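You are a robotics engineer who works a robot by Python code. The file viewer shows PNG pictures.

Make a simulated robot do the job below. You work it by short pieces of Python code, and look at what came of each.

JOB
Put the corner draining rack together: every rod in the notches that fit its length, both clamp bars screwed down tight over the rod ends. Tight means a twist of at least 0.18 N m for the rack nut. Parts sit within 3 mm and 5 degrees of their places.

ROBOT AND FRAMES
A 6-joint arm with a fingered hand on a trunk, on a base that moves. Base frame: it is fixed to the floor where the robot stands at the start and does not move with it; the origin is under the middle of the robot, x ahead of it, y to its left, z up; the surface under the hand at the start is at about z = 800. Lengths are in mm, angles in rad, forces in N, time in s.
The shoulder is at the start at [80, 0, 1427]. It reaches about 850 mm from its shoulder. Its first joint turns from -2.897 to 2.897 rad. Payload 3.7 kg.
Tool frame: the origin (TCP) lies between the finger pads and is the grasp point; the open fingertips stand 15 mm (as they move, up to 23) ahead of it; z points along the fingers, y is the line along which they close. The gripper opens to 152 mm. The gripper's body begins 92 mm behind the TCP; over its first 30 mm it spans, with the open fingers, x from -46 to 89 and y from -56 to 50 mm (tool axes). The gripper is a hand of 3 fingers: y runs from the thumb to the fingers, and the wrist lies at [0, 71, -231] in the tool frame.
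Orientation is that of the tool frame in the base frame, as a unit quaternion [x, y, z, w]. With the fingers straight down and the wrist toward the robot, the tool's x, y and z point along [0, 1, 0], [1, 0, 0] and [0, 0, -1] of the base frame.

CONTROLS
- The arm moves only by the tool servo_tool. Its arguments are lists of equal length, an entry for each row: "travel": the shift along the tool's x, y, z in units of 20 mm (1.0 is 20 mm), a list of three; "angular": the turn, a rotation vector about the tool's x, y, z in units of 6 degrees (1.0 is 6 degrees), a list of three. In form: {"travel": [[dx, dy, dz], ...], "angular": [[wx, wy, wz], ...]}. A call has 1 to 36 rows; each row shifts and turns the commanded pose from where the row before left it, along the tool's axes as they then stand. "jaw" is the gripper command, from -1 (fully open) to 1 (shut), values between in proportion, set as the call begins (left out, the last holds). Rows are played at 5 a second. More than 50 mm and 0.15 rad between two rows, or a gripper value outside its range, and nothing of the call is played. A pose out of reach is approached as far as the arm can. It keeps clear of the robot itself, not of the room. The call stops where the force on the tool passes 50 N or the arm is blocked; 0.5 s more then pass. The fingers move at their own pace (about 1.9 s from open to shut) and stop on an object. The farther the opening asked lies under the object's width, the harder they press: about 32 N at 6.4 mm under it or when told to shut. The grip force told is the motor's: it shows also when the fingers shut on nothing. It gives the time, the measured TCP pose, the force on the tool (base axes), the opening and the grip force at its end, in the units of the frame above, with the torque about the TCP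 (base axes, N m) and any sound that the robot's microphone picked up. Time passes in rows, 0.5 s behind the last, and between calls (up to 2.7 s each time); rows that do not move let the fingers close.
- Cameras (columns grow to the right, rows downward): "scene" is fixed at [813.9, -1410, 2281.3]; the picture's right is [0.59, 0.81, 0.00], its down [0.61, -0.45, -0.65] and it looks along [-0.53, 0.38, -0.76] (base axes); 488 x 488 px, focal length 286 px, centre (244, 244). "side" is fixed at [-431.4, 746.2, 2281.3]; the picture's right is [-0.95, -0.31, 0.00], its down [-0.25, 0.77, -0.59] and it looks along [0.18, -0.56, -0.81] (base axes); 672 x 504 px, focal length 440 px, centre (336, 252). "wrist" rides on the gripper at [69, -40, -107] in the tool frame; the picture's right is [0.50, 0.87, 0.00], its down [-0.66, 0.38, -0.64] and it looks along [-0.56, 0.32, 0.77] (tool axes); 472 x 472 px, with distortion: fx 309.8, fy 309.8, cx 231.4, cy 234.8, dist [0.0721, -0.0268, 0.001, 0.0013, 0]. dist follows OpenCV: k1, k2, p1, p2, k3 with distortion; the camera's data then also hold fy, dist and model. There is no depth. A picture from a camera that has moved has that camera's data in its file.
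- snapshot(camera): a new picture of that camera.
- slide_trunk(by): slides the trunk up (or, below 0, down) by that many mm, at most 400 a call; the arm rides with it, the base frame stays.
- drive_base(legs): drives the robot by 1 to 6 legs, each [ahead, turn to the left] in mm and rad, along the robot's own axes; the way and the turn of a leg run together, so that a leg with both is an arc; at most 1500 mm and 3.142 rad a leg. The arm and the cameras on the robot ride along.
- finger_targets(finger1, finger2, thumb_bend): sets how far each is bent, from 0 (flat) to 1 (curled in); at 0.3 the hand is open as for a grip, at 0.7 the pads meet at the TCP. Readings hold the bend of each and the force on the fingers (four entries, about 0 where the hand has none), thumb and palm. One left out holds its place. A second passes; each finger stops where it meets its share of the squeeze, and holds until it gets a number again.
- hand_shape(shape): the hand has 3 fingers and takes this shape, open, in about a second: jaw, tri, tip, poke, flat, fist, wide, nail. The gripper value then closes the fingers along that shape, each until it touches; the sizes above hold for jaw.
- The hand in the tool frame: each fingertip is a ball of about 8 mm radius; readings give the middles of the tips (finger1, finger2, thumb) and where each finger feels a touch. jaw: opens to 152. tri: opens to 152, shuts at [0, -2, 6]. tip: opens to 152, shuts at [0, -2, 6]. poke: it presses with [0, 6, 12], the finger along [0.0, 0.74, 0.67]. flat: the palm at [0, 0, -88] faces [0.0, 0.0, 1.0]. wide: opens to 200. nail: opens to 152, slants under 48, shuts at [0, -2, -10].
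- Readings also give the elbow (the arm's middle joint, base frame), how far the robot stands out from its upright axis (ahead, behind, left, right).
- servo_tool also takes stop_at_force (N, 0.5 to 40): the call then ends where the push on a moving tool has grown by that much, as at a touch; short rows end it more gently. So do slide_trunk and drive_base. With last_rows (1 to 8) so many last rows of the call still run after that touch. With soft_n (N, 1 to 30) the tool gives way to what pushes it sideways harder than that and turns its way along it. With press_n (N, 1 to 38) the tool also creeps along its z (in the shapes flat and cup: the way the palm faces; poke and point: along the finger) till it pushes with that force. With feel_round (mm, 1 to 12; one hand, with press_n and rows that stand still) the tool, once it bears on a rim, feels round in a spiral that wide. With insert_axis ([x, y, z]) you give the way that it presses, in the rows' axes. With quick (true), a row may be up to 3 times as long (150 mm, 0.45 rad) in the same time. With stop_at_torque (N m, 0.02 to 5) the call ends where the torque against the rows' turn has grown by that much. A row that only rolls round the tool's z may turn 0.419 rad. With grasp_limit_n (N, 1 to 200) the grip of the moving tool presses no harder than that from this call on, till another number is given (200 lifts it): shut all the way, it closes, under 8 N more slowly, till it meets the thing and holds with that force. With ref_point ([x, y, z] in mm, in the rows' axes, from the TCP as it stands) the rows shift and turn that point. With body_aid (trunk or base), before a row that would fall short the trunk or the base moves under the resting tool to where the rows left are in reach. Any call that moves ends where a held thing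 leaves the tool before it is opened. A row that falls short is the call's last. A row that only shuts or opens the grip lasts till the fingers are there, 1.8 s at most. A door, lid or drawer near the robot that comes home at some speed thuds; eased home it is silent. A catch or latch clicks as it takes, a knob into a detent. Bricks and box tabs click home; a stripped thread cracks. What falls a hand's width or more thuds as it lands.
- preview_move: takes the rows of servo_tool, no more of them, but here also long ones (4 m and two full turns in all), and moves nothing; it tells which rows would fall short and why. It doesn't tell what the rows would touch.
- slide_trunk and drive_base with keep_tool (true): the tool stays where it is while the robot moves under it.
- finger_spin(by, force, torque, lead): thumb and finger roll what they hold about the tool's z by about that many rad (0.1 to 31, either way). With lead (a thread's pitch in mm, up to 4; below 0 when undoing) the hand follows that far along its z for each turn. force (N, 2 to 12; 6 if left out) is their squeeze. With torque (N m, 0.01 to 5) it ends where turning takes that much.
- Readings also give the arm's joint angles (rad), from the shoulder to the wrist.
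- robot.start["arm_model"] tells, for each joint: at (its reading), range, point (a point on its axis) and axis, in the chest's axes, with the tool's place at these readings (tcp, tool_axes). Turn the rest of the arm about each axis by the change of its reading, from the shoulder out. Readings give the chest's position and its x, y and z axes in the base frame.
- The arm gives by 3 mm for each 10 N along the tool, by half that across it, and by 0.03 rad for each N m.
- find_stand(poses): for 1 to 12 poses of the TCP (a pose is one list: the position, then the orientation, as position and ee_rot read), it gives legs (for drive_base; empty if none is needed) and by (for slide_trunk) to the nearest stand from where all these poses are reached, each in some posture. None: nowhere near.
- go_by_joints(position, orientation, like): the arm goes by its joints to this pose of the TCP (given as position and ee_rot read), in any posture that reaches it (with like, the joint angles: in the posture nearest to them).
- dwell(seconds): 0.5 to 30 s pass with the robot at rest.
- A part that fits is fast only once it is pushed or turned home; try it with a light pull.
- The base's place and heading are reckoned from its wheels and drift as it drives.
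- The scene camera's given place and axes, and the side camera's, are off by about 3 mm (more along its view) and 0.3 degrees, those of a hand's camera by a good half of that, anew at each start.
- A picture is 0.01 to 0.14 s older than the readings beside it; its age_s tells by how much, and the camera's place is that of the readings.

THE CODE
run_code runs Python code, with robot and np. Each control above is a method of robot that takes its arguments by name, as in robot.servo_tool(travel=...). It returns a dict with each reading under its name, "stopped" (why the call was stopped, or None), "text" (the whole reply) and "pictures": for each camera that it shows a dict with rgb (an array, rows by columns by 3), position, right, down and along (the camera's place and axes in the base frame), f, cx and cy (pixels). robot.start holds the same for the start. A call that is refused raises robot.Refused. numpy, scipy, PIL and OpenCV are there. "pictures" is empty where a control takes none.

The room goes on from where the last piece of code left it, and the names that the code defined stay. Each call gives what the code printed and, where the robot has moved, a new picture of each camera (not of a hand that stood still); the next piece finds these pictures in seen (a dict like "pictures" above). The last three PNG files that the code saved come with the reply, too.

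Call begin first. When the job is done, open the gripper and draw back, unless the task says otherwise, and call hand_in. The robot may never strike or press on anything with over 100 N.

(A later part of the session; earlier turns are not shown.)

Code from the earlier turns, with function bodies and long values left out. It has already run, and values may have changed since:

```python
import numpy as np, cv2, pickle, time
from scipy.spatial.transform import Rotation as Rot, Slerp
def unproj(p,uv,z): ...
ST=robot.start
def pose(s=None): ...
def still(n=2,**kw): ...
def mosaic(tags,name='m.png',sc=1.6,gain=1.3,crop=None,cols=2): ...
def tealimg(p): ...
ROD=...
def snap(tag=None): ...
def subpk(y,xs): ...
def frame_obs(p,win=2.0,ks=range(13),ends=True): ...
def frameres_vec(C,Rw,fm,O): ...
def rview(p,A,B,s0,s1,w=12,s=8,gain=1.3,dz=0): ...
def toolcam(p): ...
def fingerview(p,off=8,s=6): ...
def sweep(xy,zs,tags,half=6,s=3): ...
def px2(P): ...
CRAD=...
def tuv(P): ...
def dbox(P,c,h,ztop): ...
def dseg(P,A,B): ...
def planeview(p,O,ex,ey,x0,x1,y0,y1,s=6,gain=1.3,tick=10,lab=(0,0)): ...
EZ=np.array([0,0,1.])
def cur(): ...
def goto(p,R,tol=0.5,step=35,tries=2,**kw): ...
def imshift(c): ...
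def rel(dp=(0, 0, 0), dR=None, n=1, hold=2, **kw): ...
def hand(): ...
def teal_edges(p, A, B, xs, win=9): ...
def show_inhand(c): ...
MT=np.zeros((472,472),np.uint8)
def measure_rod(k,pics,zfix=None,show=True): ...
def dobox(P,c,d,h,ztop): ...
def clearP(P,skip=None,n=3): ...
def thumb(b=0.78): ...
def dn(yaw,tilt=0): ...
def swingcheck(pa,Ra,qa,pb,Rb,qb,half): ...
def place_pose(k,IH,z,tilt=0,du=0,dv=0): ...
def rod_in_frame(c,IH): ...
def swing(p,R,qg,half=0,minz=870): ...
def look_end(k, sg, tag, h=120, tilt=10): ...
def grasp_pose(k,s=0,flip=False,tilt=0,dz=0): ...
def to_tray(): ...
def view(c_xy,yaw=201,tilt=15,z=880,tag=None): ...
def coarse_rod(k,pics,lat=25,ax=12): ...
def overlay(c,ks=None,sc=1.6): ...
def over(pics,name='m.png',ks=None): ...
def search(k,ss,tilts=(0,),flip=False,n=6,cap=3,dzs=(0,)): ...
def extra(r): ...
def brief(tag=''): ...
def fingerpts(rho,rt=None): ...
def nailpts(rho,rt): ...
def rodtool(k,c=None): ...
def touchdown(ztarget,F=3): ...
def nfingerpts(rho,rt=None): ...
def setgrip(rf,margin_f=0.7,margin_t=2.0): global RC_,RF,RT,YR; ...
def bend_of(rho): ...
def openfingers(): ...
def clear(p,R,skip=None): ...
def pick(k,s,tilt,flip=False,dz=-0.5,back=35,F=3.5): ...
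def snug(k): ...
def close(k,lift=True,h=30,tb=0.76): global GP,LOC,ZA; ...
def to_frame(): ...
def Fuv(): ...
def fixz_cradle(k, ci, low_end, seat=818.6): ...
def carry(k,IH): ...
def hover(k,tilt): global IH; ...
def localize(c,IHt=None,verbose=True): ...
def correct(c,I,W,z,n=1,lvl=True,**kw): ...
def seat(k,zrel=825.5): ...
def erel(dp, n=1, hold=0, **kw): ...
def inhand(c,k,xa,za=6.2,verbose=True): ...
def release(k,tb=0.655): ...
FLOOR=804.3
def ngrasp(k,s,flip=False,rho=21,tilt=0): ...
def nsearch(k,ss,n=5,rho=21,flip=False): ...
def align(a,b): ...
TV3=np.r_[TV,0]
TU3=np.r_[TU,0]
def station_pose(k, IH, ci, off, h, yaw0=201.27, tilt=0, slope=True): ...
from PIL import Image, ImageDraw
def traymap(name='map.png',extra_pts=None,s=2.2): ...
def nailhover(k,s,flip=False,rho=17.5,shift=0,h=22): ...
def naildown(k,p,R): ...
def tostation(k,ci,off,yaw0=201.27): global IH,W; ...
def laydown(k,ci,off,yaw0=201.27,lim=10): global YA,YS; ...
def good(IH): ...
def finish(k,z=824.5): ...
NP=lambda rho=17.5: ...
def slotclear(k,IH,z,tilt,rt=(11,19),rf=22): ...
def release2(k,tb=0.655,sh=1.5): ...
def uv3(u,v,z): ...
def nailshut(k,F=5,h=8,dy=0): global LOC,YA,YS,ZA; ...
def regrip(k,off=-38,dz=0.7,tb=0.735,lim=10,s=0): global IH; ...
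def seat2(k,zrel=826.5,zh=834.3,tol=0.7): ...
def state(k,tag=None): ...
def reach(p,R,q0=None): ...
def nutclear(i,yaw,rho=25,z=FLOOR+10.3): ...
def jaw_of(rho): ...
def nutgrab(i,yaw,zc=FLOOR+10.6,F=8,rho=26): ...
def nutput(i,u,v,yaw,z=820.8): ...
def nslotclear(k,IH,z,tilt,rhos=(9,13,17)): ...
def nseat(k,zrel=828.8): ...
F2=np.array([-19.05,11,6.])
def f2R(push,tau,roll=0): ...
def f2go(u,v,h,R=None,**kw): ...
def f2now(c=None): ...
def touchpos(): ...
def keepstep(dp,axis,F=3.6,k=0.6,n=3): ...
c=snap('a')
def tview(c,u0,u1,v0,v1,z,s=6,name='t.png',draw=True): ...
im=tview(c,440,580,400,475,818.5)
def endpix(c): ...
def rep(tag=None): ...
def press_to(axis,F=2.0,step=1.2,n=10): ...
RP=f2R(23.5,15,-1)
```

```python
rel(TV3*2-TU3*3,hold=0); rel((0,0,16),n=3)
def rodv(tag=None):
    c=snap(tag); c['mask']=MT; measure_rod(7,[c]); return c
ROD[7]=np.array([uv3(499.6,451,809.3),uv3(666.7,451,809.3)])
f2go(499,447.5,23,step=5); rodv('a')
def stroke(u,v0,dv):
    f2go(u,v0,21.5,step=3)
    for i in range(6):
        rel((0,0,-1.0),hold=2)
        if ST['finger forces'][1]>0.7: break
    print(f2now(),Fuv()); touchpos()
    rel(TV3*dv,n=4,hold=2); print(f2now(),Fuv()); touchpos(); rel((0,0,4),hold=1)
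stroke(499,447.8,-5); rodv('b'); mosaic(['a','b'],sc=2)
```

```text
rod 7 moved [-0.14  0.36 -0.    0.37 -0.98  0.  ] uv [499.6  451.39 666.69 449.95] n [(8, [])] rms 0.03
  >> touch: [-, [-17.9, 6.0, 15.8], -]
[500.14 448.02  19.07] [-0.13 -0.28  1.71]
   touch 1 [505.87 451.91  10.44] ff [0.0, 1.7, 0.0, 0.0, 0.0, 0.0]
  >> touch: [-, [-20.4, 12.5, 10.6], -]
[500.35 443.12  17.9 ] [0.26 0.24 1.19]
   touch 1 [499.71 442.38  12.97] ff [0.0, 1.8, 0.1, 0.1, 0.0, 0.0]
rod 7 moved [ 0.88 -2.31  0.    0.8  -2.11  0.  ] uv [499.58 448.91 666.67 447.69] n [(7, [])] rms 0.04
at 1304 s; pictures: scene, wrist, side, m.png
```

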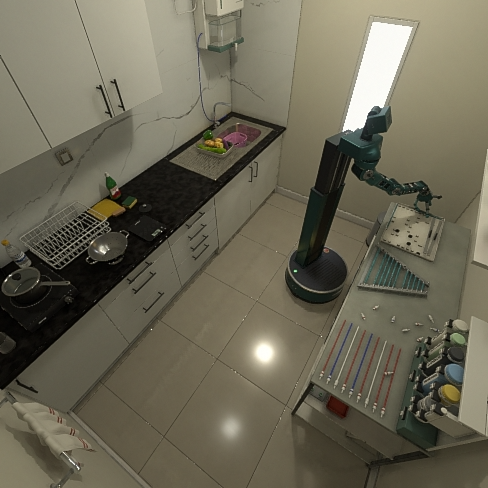

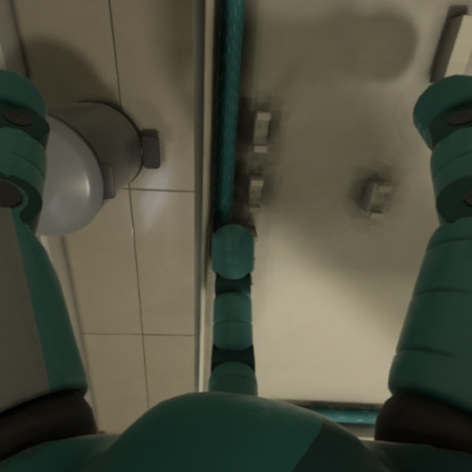

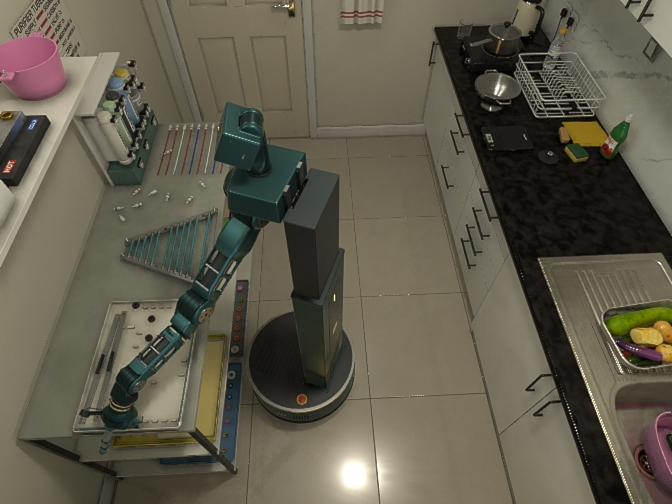

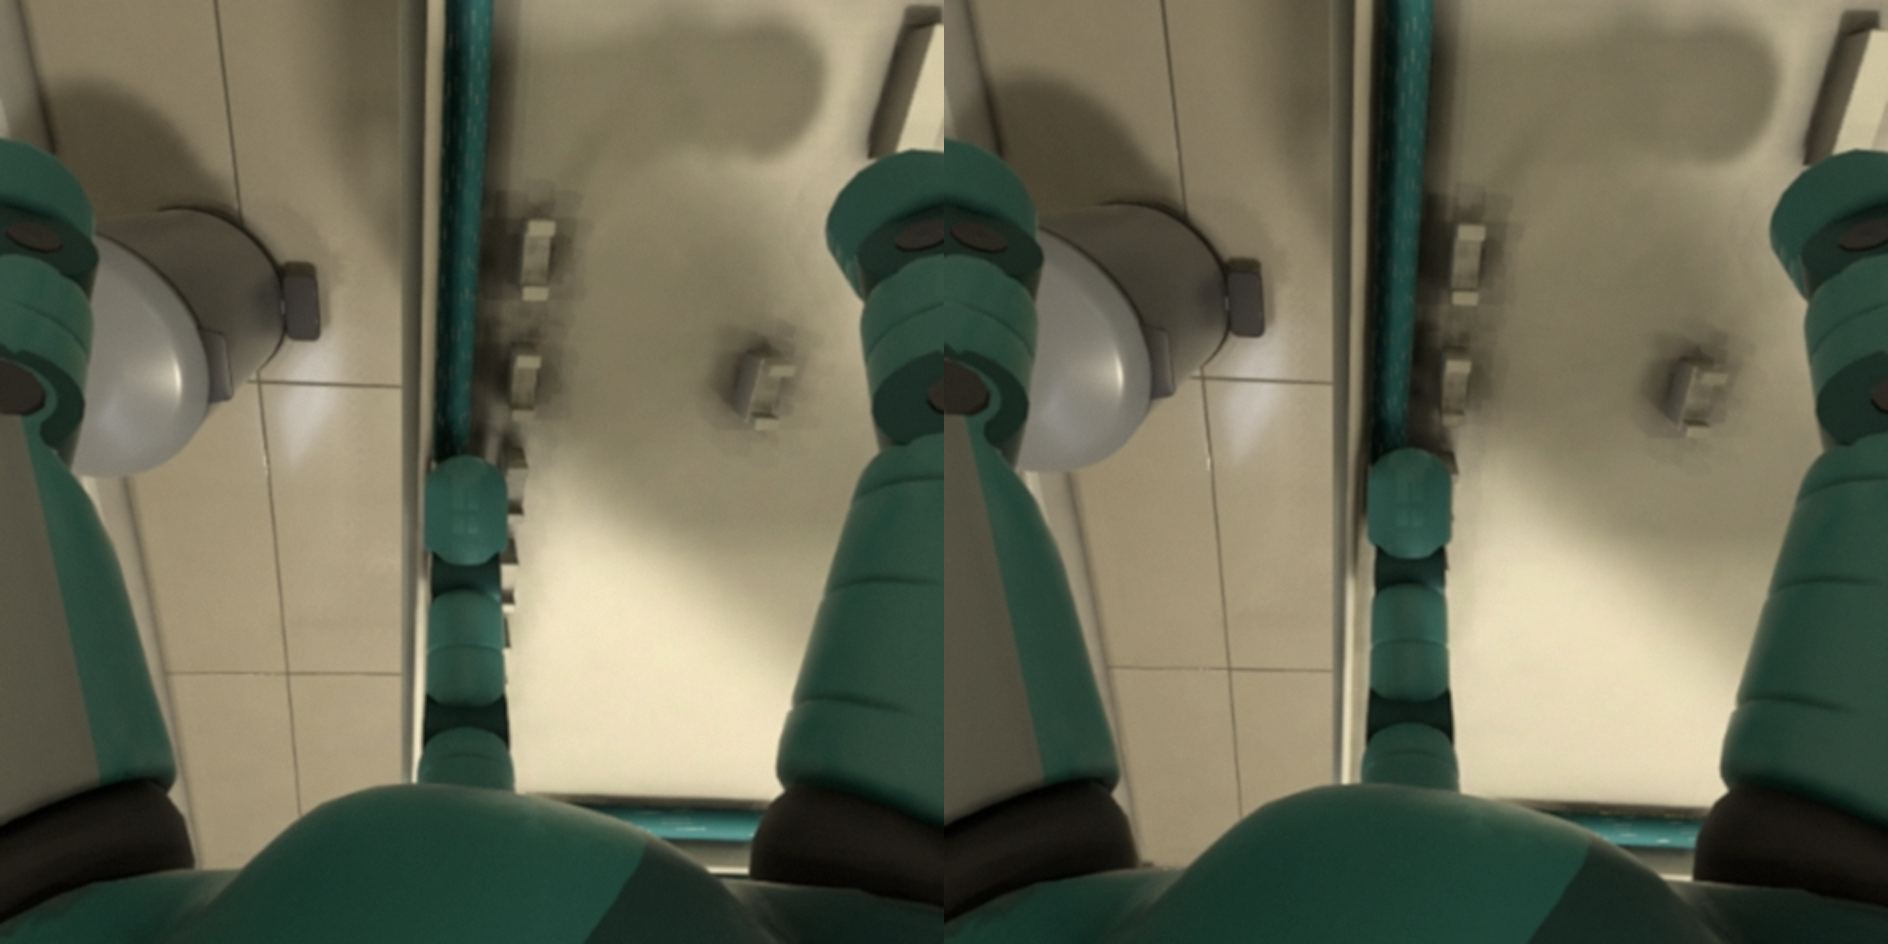

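```python
stroke(499,447.8,-4.0); rodv('a')
f2go(471,447,24,step=8,tries=1)
RP=f2R(25,22,-1); print(reach(uv3(476,447,FLOOR+9)-RP@F2,RP))
f2go(470,447,16,step=4); c=rep('b'); mosaic(['a','b'],sc=2)
```

```text
>> touch: [-, [-23.1, 3.9, 8.5], -]
  >> touch: [-, [-19.8, 7.3, 12.3], -]
[499.53 448.49  18.93] [-0.38 -0.38  0.18]
   touch 1 [502.21 452.03  13.08] ff [0.0, 1.4, 0.0, 0.1, 0.0, 0.0]
[498.92 443.54  18.65] [ 0.07 -0.38  0.29]
rod 7 moved [-0.03  0.08 -0.   -0.04  0.11 -0.  ] uv [499.58 449.   666.68 447.81] n [(7, [])] rms 0.06
(0.0, array([-1.3 ,  0.72,  0.  ,  0.85, -0.16, -0.65,  2.91]))
[471.  446.9  17.2] [ 0.2 -0.4  0.1] 0.1 rod px 233.4 184.8 finger 226.4  rod end if on floor [500.  448.5]
at 1313 s; pictures: scene, wrist, side, m.png
```

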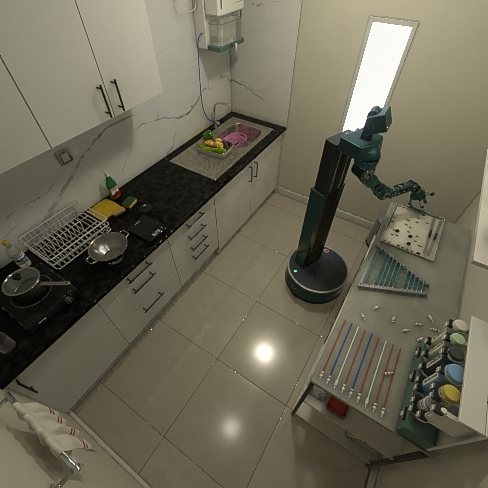

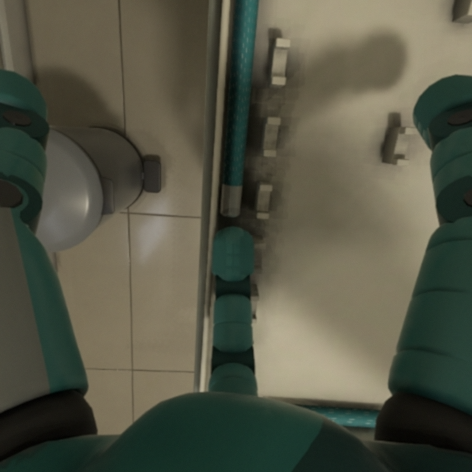

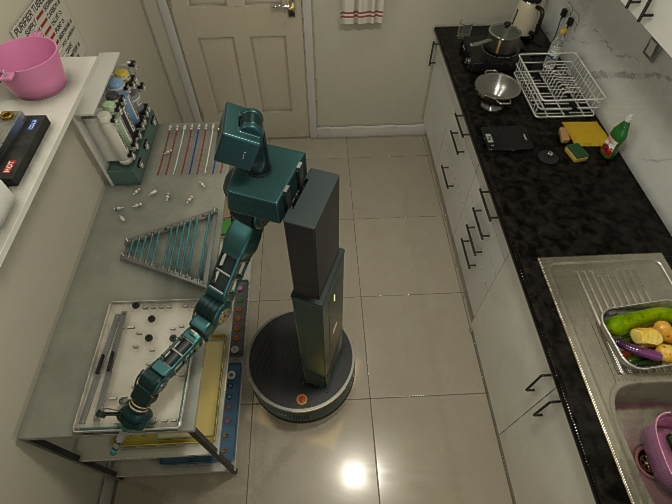

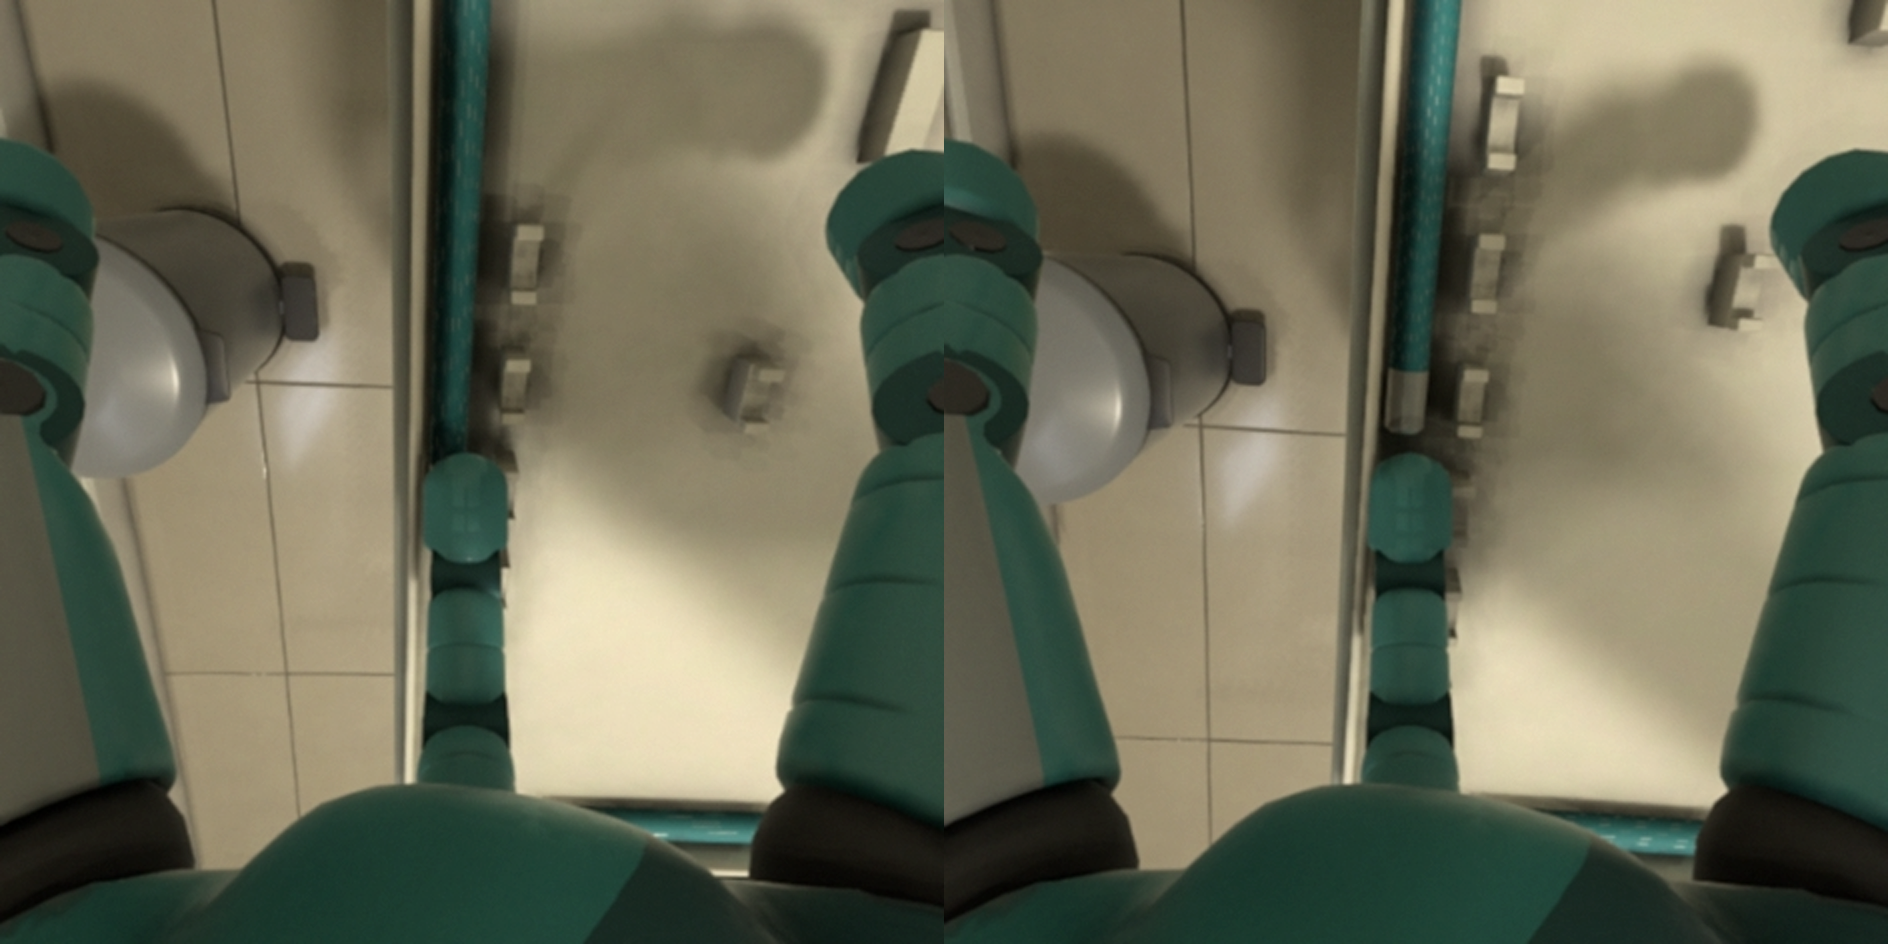

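```python
f2go(472.5,447.6,10.5,step=3); rep()
for i in range(4):
    rel((0,0,-0.8),hold=3); rep()
    if ST['mean force'][2]>0.6: break
press_to(TU3,1.9,step=1.0); snap('s0')
def f2rel(dp,dtau=0,dyaw=0,axis=None,n=2,hold=3):
    p,R=pose(); ax=TV3 if axis is None else axis
    dR=Rot.from_rotvec(EZ*np.radians(dyaw)).as_matrix()@Rot.from_rotvec(-ax*np.radians(dtau)).as_matrix(); m=R@F2
    return rel(np.array(dp,float)+m-dR@m,dR,n=n,hold=hold)
print((Rot.from_rotvec(-TV3*0.1).as_matrix()@TU3)[2])
for i in range(3):
    f2rel(EZ*1.5,dtau=2.0,dyaw=0.6); rep('s%d'%(i+1))
    if ST['finger forces'][1]<0.7: break
mosaic(['s%d'%j for j in range(i+2)],sc=3,crop=(170,100,320,300),cols=4)
```

```text
[473.6 447.5  10.5] [ 0.   0.1 -0.1] 0.0 rod px 234.1 192.0 finger 224.3  rod end if on floor [500.2 448.7]
[473.4 447.    9.7] [-0.2  0.1 -0.4] 0.0 rod px 234.3 192.5 finger 225.3  rod end if on floor [499.9 448.2]
[473.5 447.4   8.9] [-0.   0.1  0.3] 0.0 rod px 234.8 193.4 finger 226.1  rod end if on floor [499.8 448.4]
[473.5 447.4   8.8] [-0.1 -0.2  0.3] 0.1 rod px 234.6 193.2 finger 226.0  rod end if on floor [499.9 448.4]
  >> touch: [-, [-19.4, 5.7, 14.4], -]
[473.7 447.5   8.3] [-0.1 -0.1  1.1] 2.2 rod px 234.9 194.1 finger 226.7  rod end if on floor [499.8 448.4]
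   touch 1 [478.78 452.44   1.32] ff [0.1, 2.2, 0.0, 0.2, 0.0, 0.0]
  >> touch: [-, [-20.2, 6.1, 16.3], -]
[473.8 447.6   8.9] [-0.3 -1.1  3.2] 3.2 rod px 235.3 194.6 finger 226.9  rod end if on floor [499.5 448.3]
   touch 1 [478.68 452.56  -0.21] ff [0.0, 3.2, 0.0, 0.0, 0.0, 0.0]
  >> touch: [-, [-18.6, 6.0, 14.9], -]
[474.3 447.9   9.5] [-1.1 -0.2  2.3] 4.3 rod px 235.2 195.3 finger 227.2  rod end if on floor [499.6 448.6]
   touch 1 [480.08 452.29   2.3 ] ff [0.0, 4.3, 0.1, 0.0, 0.1, 0.0]
  >> touch: [-, [-14.0, 6.0, 12.1], -]
[473.6 448.3   9.2] [-2.1 -0.3  1.7] 6.1 rod px 235.6 193.4 finger 224.0  rod end if on floor [499.9 448.8]
   touch 1 [482.18 450.58   6.07] ff [0.0, 6.1, 0.0, 0.1, 0.1, 0.0]
0.09983341664682817
  >> touch: [-, [-19.7, 6.9, 8.0], -]
[475.6 448.6   8.9] [-1.3 -0.5  0.5] 0.7 rod px 236.7 197.5 finger 229.6  rod end if on floor [499.8 448.7]
   touch 1 [477.45 452.64   7.65] ff [0.0, 0.7, 0.1, 0.0, 0.1, 0.0]
  >> touch: [-, [-13.2, 8.5, 9.1], -]
[474.9 448.7   9.7] [-1.1 -0.  -0.6] 1.8 rod px 235.4 196.2 finger 227.6  rod end if on floor [499.5 449.6]
   touch 1 [482.02 448.53   9.7 ] ff [0.0, 1.8, 0.0, 0.0, 0.0, 0.1]
  >> touch: [-, [-12.2, 6.8, 8.5], -]
[474.5 448.8  11.6] [-1.3 -0.1 -0. ] 2.5 rod px 235.7 195.3 finger 227.2  rod end if on floor [499.2 449.8]
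   touch 1 [482.74 449.84  13.15] ff [0.0, 2.5, 0.1, 0.1, 0.0, 0.0]
at 1326 s; pictures: scene, wrist, side, m.png
```

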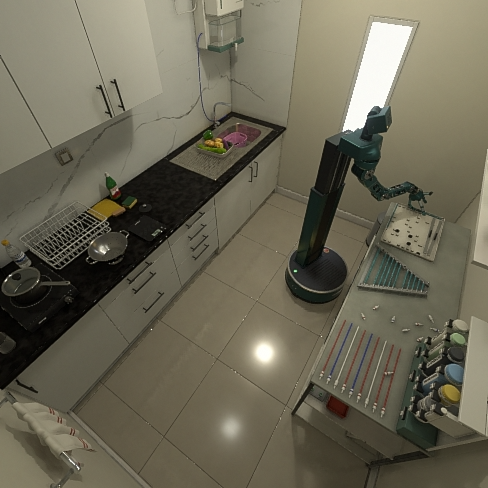

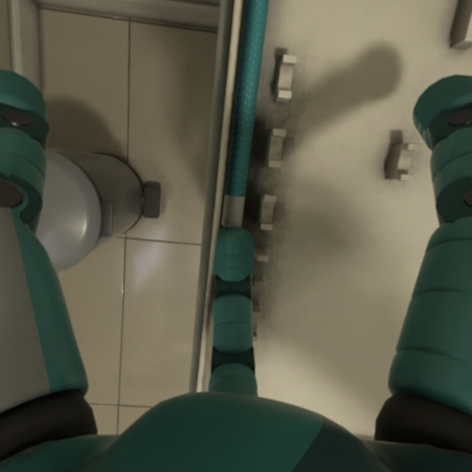

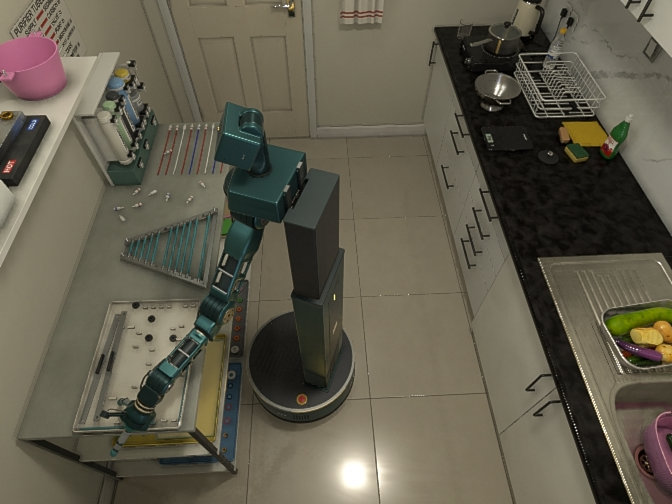

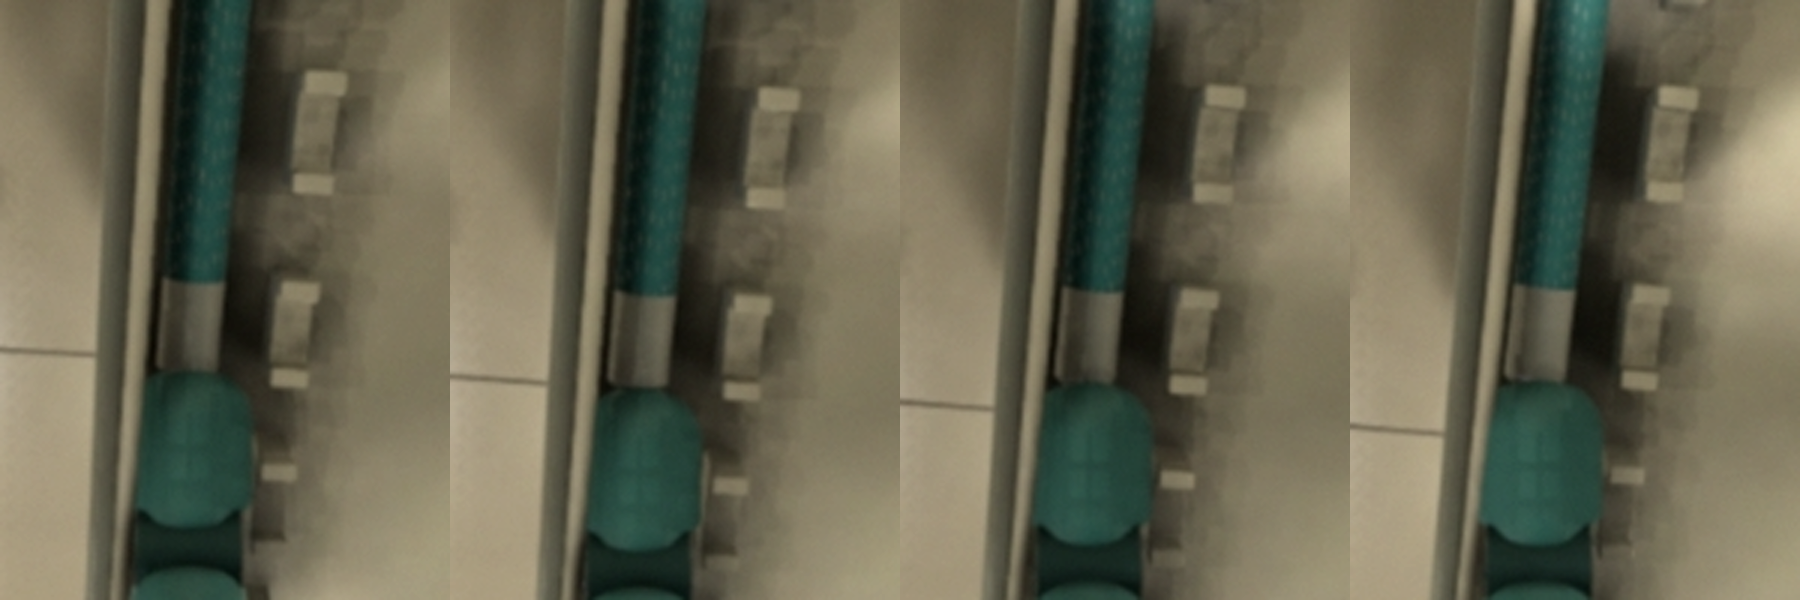

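```python
import inspect
still(3); brief(); hand(); c=rep('e0'); mosaic(['e0'],sc=2,cols=1)
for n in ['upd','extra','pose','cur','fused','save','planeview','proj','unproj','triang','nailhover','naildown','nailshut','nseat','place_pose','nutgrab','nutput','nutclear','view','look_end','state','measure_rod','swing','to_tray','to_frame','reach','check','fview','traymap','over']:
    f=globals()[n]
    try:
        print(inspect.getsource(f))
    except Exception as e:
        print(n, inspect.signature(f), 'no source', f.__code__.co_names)
```

```text
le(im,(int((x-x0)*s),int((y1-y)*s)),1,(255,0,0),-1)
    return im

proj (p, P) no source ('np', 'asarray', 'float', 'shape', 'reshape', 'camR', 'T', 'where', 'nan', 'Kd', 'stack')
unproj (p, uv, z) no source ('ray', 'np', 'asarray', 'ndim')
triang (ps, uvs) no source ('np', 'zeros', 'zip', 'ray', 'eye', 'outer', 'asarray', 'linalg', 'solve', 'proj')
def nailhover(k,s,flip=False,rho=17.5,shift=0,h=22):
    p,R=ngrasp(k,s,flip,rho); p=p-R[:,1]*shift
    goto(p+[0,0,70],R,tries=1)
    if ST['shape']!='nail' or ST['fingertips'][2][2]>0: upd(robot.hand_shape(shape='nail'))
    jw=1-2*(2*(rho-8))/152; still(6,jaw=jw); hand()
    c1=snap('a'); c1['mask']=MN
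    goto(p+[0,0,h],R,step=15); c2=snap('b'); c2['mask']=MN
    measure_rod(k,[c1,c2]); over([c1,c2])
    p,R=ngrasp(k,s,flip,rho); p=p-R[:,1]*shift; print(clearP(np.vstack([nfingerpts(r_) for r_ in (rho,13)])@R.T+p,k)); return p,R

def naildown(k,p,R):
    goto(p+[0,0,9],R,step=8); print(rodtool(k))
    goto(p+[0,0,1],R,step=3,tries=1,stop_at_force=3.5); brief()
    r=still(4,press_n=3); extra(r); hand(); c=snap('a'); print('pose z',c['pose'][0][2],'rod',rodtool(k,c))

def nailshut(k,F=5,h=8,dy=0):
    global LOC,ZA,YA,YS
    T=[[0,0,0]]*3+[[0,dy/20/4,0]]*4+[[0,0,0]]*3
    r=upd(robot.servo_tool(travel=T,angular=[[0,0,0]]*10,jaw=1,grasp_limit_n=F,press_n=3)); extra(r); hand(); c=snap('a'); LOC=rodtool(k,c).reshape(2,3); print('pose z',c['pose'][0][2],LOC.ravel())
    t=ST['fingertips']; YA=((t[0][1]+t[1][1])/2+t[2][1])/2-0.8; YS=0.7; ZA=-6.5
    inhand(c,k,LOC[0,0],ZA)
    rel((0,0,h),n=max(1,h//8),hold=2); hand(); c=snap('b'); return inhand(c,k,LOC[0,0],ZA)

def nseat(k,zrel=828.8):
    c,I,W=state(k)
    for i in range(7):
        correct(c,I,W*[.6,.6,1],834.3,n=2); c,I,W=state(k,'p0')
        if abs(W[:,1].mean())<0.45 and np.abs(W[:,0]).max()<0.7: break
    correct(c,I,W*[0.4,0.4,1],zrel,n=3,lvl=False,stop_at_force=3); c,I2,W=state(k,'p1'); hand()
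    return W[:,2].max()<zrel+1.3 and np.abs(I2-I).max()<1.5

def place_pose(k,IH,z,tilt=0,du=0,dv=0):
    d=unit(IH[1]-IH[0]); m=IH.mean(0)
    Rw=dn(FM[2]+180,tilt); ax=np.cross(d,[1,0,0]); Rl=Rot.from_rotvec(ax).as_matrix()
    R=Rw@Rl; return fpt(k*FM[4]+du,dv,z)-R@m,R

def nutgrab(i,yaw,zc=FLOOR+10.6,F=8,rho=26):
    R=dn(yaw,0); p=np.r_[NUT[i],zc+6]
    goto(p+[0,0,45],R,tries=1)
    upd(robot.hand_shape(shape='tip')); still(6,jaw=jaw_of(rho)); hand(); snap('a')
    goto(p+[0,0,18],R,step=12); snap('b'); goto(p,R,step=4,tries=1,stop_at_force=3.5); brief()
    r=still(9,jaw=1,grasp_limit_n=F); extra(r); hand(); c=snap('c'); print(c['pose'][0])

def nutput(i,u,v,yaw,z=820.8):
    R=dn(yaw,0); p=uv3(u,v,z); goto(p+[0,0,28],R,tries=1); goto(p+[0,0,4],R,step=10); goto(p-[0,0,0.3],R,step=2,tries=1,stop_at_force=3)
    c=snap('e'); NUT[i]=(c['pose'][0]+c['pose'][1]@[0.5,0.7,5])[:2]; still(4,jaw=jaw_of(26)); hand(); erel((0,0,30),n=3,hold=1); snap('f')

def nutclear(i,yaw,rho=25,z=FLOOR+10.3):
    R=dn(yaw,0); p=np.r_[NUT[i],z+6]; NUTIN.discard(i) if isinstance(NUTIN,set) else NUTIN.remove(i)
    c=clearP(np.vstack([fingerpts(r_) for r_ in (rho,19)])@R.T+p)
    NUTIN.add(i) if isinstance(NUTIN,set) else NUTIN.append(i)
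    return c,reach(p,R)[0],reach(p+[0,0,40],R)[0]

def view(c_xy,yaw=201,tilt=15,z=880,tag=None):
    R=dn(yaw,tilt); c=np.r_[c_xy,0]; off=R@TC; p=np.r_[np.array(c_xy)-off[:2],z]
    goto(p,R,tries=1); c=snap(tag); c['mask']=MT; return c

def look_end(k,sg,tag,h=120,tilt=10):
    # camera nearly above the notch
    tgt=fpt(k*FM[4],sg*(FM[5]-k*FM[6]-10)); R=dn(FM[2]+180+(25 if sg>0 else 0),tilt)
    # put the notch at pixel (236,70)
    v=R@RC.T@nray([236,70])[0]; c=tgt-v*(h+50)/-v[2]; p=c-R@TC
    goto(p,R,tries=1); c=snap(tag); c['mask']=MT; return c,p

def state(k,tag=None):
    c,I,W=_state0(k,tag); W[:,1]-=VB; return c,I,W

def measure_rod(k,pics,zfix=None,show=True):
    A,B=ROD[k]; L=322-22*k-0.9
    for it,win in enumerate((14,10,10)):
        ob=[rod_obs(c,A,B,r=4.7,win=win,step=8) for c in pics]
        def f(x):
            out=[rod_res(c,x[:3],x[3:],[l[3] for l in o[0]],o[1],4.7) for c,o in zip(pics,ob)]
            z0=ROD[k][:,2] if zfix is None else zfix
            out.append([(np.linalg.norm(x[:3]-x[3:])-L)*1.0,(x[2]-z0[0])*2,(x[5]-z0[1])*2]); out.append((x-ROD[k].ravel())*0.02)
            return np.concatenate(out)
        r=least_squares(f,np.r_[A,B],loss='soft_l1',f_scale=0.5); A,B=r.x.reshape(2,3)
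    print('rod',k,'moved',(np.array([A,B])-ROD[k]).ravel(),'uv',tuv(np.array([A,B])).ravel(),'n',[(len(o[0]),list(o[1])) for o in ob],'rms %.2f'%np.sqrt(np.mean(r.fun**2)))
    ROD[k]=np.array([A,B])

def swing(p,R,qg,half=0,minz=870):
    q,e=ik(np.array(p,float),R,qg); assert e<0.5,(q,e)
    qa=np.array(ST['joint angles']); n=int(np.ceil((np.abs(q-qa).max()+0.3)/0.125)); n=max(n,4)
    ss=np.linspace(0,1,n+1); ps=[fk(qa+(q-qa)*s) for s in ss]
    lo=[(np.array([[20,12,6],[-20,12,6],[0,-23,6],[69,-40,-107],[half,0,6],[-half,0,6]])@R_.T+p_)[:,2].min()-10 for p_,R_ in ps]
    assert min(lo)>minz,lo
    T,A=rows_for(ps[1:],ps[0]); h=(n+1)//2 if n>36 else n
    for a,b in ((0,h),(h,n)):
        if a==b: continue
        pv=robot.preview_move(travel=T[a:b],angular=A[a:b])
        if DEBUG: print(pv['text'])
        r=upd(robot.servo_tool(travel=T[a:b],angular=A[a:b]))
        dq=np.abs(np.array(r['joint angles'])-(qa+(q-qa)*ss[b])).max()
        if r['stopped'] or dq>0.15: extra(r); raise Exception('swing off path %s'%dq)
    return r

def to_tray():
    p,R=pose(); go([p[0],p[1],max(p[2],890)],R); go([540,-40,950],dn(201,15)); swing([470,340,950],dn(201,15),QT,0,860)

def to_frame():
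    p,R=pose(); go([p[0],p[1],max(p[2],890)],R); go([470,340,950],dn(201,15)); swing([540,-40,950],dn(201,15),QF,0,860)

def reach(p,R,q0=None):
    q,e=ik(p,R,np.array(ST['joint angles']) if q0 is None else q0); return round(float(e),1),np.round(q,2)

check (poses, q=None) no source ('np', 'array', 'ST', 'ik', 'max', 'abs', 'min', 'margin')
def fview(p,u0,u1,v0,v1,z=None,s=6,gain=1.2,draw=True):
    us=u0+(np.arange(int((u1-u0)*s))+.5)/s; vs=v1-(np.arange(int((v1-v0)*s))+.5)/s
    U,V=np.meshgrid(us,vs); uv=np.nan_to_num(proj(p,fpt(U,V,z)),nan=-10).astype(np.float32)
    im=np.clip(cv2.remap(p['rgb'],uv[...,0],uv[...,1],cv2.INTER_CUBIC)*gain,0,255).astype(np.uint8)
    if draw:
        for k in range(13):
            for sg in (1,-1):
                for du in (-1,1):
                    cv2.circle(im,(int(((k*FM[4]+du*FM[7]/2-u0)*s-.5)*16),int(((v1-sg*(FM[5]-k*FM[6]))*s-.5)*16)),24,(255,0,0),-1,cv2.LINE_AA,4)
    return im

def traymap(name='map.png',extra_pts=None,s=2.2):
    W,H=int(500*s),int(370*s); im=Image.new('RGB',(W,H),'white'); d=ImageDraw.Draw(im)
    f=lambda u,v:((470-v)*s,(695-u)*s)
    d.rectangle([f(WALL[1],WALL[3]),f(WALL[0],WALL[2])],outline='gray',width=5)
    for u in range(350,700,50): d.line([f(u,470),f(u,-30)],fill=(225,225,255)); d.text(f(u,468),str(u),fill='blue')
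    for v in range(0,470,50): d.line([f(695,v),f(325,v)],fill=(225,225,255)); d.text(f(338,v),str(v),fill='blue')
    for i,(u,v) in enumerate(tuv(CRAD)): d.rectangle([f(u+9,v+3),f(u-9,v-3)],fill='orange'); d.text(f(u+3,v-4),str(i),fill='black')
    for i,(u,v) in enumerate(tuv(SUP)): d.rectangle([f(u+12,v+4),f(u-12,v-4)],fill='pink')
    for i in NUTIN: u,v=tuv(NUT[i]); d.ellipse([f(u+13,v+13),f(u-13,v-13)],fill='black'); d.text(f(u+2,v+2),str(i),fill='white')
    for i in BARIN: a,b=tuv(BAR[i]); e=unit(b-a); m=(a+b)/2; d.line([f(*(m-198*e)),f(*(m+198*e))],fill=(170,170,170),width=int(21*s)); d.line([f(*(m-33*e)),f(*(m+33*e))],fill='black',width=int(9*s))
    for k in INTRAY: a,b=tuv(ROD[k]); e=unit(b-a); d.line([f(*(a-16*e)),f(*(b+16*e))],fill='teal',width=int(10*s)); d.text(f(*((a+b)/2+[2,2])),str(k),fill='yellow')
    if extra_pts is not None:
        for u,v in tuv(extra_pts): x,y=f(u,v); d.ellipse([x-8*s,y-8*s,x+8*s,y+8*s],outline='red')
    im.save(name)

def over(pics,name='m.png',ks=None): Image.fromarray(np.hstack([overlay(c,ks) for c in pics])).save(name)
at 1327 s; pictures: scene, wrist, side, m.png
```

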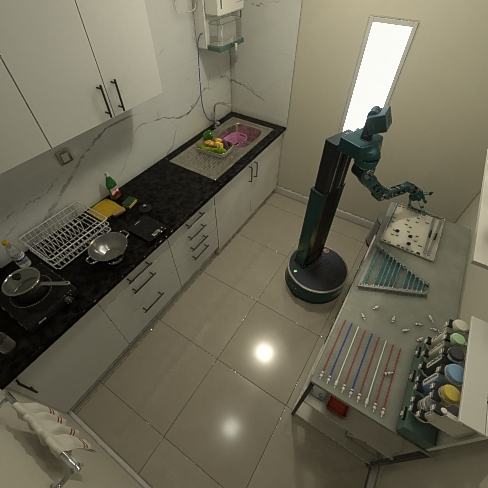

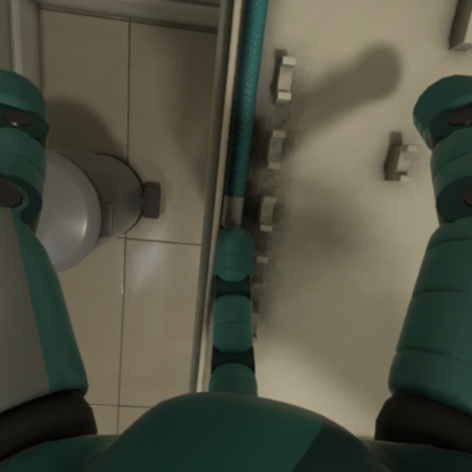

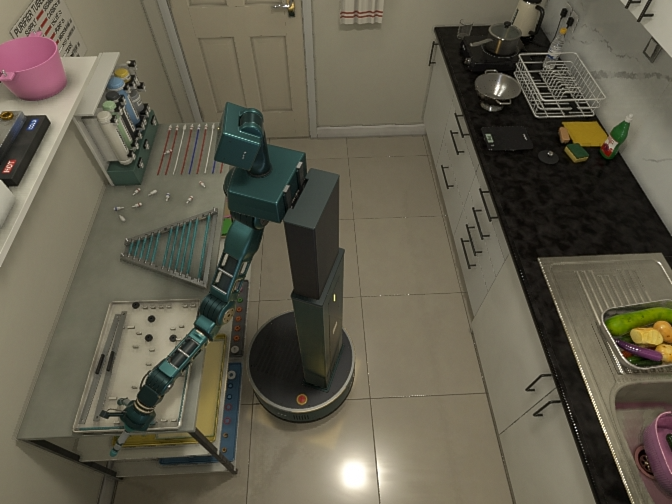

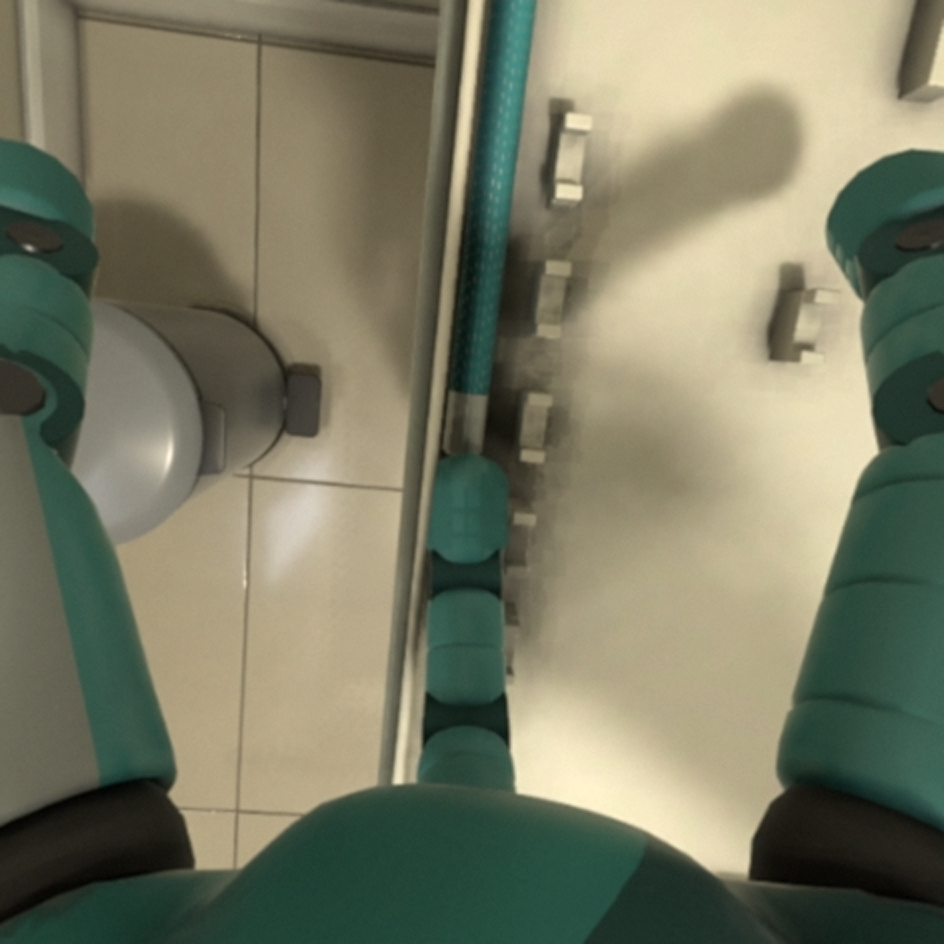

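```python
brief(); hand(); c=rep('e0'); print(ST['text'])
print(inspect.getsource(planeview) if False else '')
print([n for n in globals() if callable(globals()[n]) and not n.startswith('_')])
```

```text
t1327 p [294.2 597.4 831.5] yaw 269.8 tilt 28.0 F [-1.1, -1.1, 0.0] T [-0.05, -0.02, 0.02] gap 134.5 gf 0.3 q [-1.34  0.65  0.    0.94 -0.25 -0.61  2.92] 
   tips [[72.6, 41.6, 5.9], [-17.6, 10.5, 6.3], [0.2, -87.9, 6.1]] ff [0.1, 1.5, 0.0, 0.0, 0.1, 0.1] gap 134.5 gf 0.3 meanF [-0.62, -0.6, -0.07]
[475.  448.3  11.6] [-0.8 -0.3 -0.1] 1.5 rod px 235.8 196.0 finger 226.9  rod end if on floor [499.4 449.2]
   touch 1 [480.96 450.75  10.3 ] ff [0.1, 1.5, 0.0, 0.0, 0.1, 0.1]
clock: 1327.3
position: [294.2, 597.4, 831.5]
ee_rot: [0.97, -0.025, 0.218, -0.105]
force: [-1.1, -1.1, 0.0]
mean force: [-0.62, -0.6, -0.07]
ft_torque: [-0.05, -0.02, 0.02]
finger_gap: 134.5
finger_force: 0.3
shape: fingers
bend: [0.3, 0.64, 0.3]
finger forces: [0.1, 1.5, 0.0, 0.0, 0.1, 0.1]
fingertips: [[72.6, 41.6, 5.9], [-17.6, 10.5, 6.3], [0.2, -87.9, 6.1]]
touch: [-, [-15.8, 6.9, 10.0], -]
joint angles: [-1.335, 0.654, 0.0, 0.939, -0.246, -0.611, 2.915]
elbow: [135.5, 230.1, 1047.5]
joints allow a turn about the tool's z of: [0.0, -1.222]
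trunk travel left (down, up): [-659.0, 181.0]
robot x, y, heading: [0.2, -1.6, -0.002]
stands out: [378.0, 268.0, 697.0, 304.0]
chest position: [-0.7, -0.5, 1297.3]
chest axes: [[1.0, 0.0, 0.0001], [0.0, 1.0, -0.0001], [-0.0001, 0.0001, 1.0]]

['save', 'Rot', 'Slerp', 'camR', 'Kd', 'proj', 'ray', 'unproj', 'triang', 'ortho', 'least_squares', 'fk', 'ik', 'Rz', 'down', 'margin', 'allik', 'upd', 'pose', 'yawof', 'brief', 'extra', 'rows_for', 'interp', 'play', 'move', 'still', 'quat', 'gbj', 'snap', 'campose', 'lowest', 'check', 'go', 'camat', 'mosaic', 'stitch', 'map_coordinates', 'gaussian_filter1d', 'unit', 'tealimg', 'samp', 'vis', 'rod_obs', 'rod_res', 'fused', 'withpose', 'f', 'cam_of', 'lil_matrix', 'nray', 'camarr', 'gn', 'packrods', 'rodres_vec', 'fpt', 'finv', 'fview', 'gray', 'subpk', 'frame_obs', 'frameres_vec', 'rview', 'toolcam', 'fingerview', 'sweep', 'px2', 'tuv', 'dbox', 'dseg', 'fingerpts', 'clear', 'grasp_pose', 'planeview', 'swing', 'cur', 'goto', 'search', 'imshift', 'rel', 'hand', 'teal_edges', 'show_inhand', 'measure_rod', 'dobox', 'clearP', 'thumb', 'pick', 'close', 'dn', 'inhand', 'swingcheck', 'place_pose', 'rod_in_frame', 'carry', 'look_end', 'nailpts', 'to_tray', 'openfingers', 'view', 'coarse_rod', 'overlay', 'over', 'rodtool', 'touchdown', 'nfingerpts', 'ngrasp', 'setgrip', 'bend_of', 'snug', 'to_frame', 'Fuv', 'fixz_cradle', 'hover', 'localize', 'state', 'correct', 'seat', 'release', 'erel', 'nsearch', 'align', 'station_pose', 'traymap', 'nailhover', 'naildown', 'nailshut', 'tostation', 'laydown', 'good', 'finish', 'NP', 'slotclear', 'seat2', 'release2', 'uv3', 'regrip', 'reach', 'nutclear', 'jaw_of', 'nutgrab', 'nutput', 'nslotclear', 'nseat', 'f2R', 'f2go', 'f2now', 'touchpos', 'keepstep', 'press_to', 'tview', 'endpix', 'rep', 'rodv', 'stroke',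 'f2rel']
at 1327 s; pictures: none, as the robot has not moved
```

```python
f2rel(TU3*1.0); rep('e1')
for i in range(2):
    f2rel(EZ*1.5+TU3*0.3,dtau=1,dyaw=0.5); rep('e%d'%(i+2))
mosaic(['e0','e1','e2','e3'],sc=3,crop=(160,100,320,270))
print(ST['joint angles'])
```

```text
>> touch: [-, [-17.2, 7.8, 11.1], -]
[476.6 448.6  11.6] [-0.6 -0.4  0.7] 0.9 rod px 234.2 199.1 finger 230.3  rod end if on floor [499.4 450.1]
   touch 1 [481.62 450.83   8.53] ff [0.0, 0.9, 0.0, 0.0, 0.1, 0.1]
[476.5 448.4  13.6] [-1.1 -0.4 -0.2] 0.2 rod px 233.3 198.6 finger 229.5  rod end if on floor [499.3 450.5]
  >> touch: [-, [-17.2, 9.5, 13.8], -]
[476.1 447.9  14.2] [-2.4 -0.1  0.1] 2.7 rod px 234.4 197.5 finger 228.2  rod end if on floor [499.5 449.7]
   touch 1 [481.94 448.77   8.63] ff [0.0, 2.7, 0.1, 0.1, 0.0, 0.0]
[-1.342, 0.637, 0.0, 0.965, -0.262, -0.6, 2.897]
at 1331 s; pictures: scene, wrist, side, m.png
```

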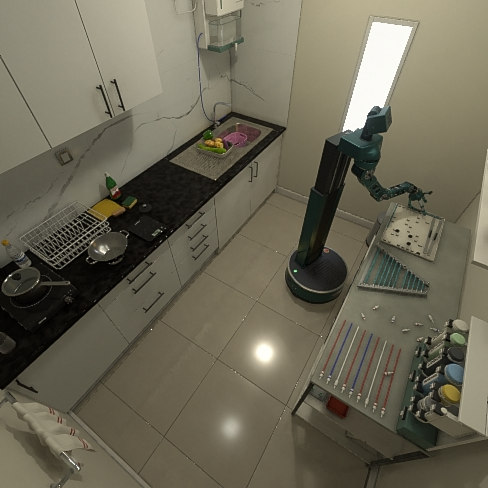

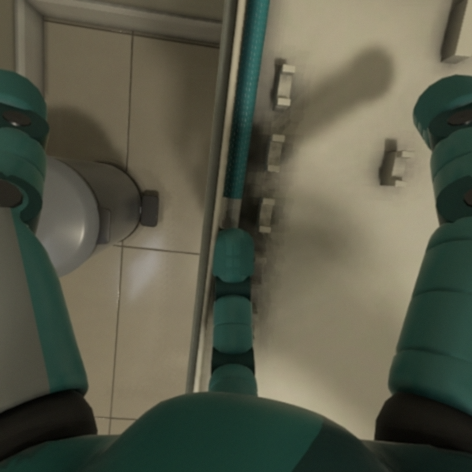

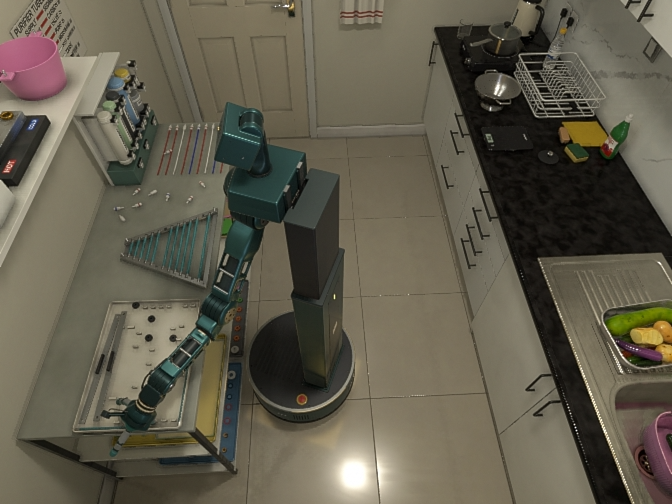

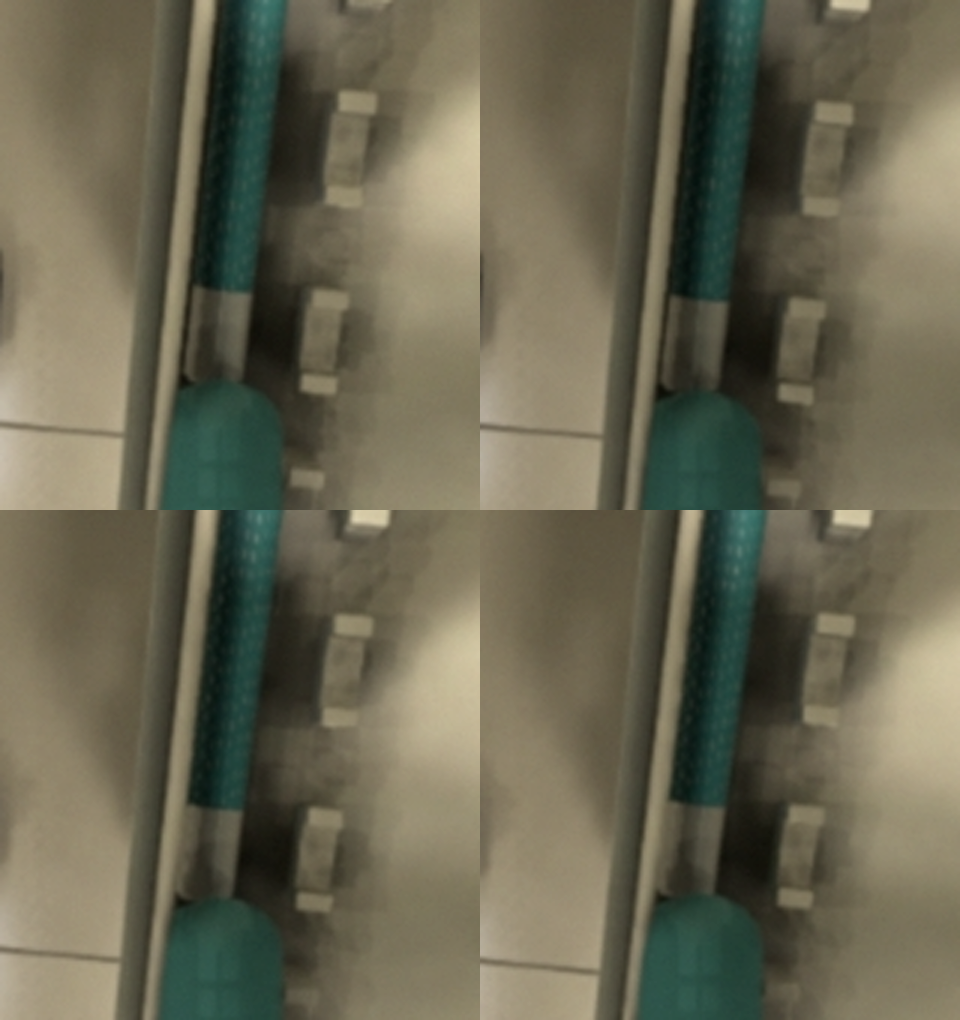

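```python
for i in range(3):
    f2rel(EZ*1.5+TV3*0.3,dtau=1,dyaw=0.4); rep('e%d'%(i+1))
mosaic(['e0','e1','e2','e3'],sc=3,crop=(160,100,320,270))
print(ST['joint angles'])
```

```text
>> touch: [-, [-22.5, 4.9, 5.2], -]
[477.8 449.   16.6] [-1.7 -0.5 -0.3] 0.5 rod px 234.7 200.5 finger 224.6  rod end if on floor [499.7 450.3]
   touch 1 [476.67 455.99  17.13] ff [0.1, 0.5, 0.0, 0.1, 0.1, 0.1]
  >> touch: [-, [-18.2, 2.3, 7.8], -]
[477.5 448.8  17.3] [-0.1 -0.9 -0.1] 0.5 rod px 234.5 199.3 finger 220.4  rod end if on floor [500.1 450.5]
   touch 1 [481.84 456.56  18.23] ff [0.0, 0.5, 0.0, 0.0, 0.0, 0.0]
  >> touch: [-, [-23.2, 4.9, 6.9], -]
[477.6 449.3  19.3] [-0.  -0.6  0.1] 0.6 rod px 236.8 199.9 finger 229.7  rod end if on floor [500.1 449.8]
   touch 1 [476.72 456.53  18.  ] ff [0.0, 0.6, 0.0, 0.0, 0.1, 0.0]
[-1.353, 0.613, 0.0, 1.005, -0.297, -0.581, 2.889]
at 1336 s; pictures: scene, wrist, side, m.png
```

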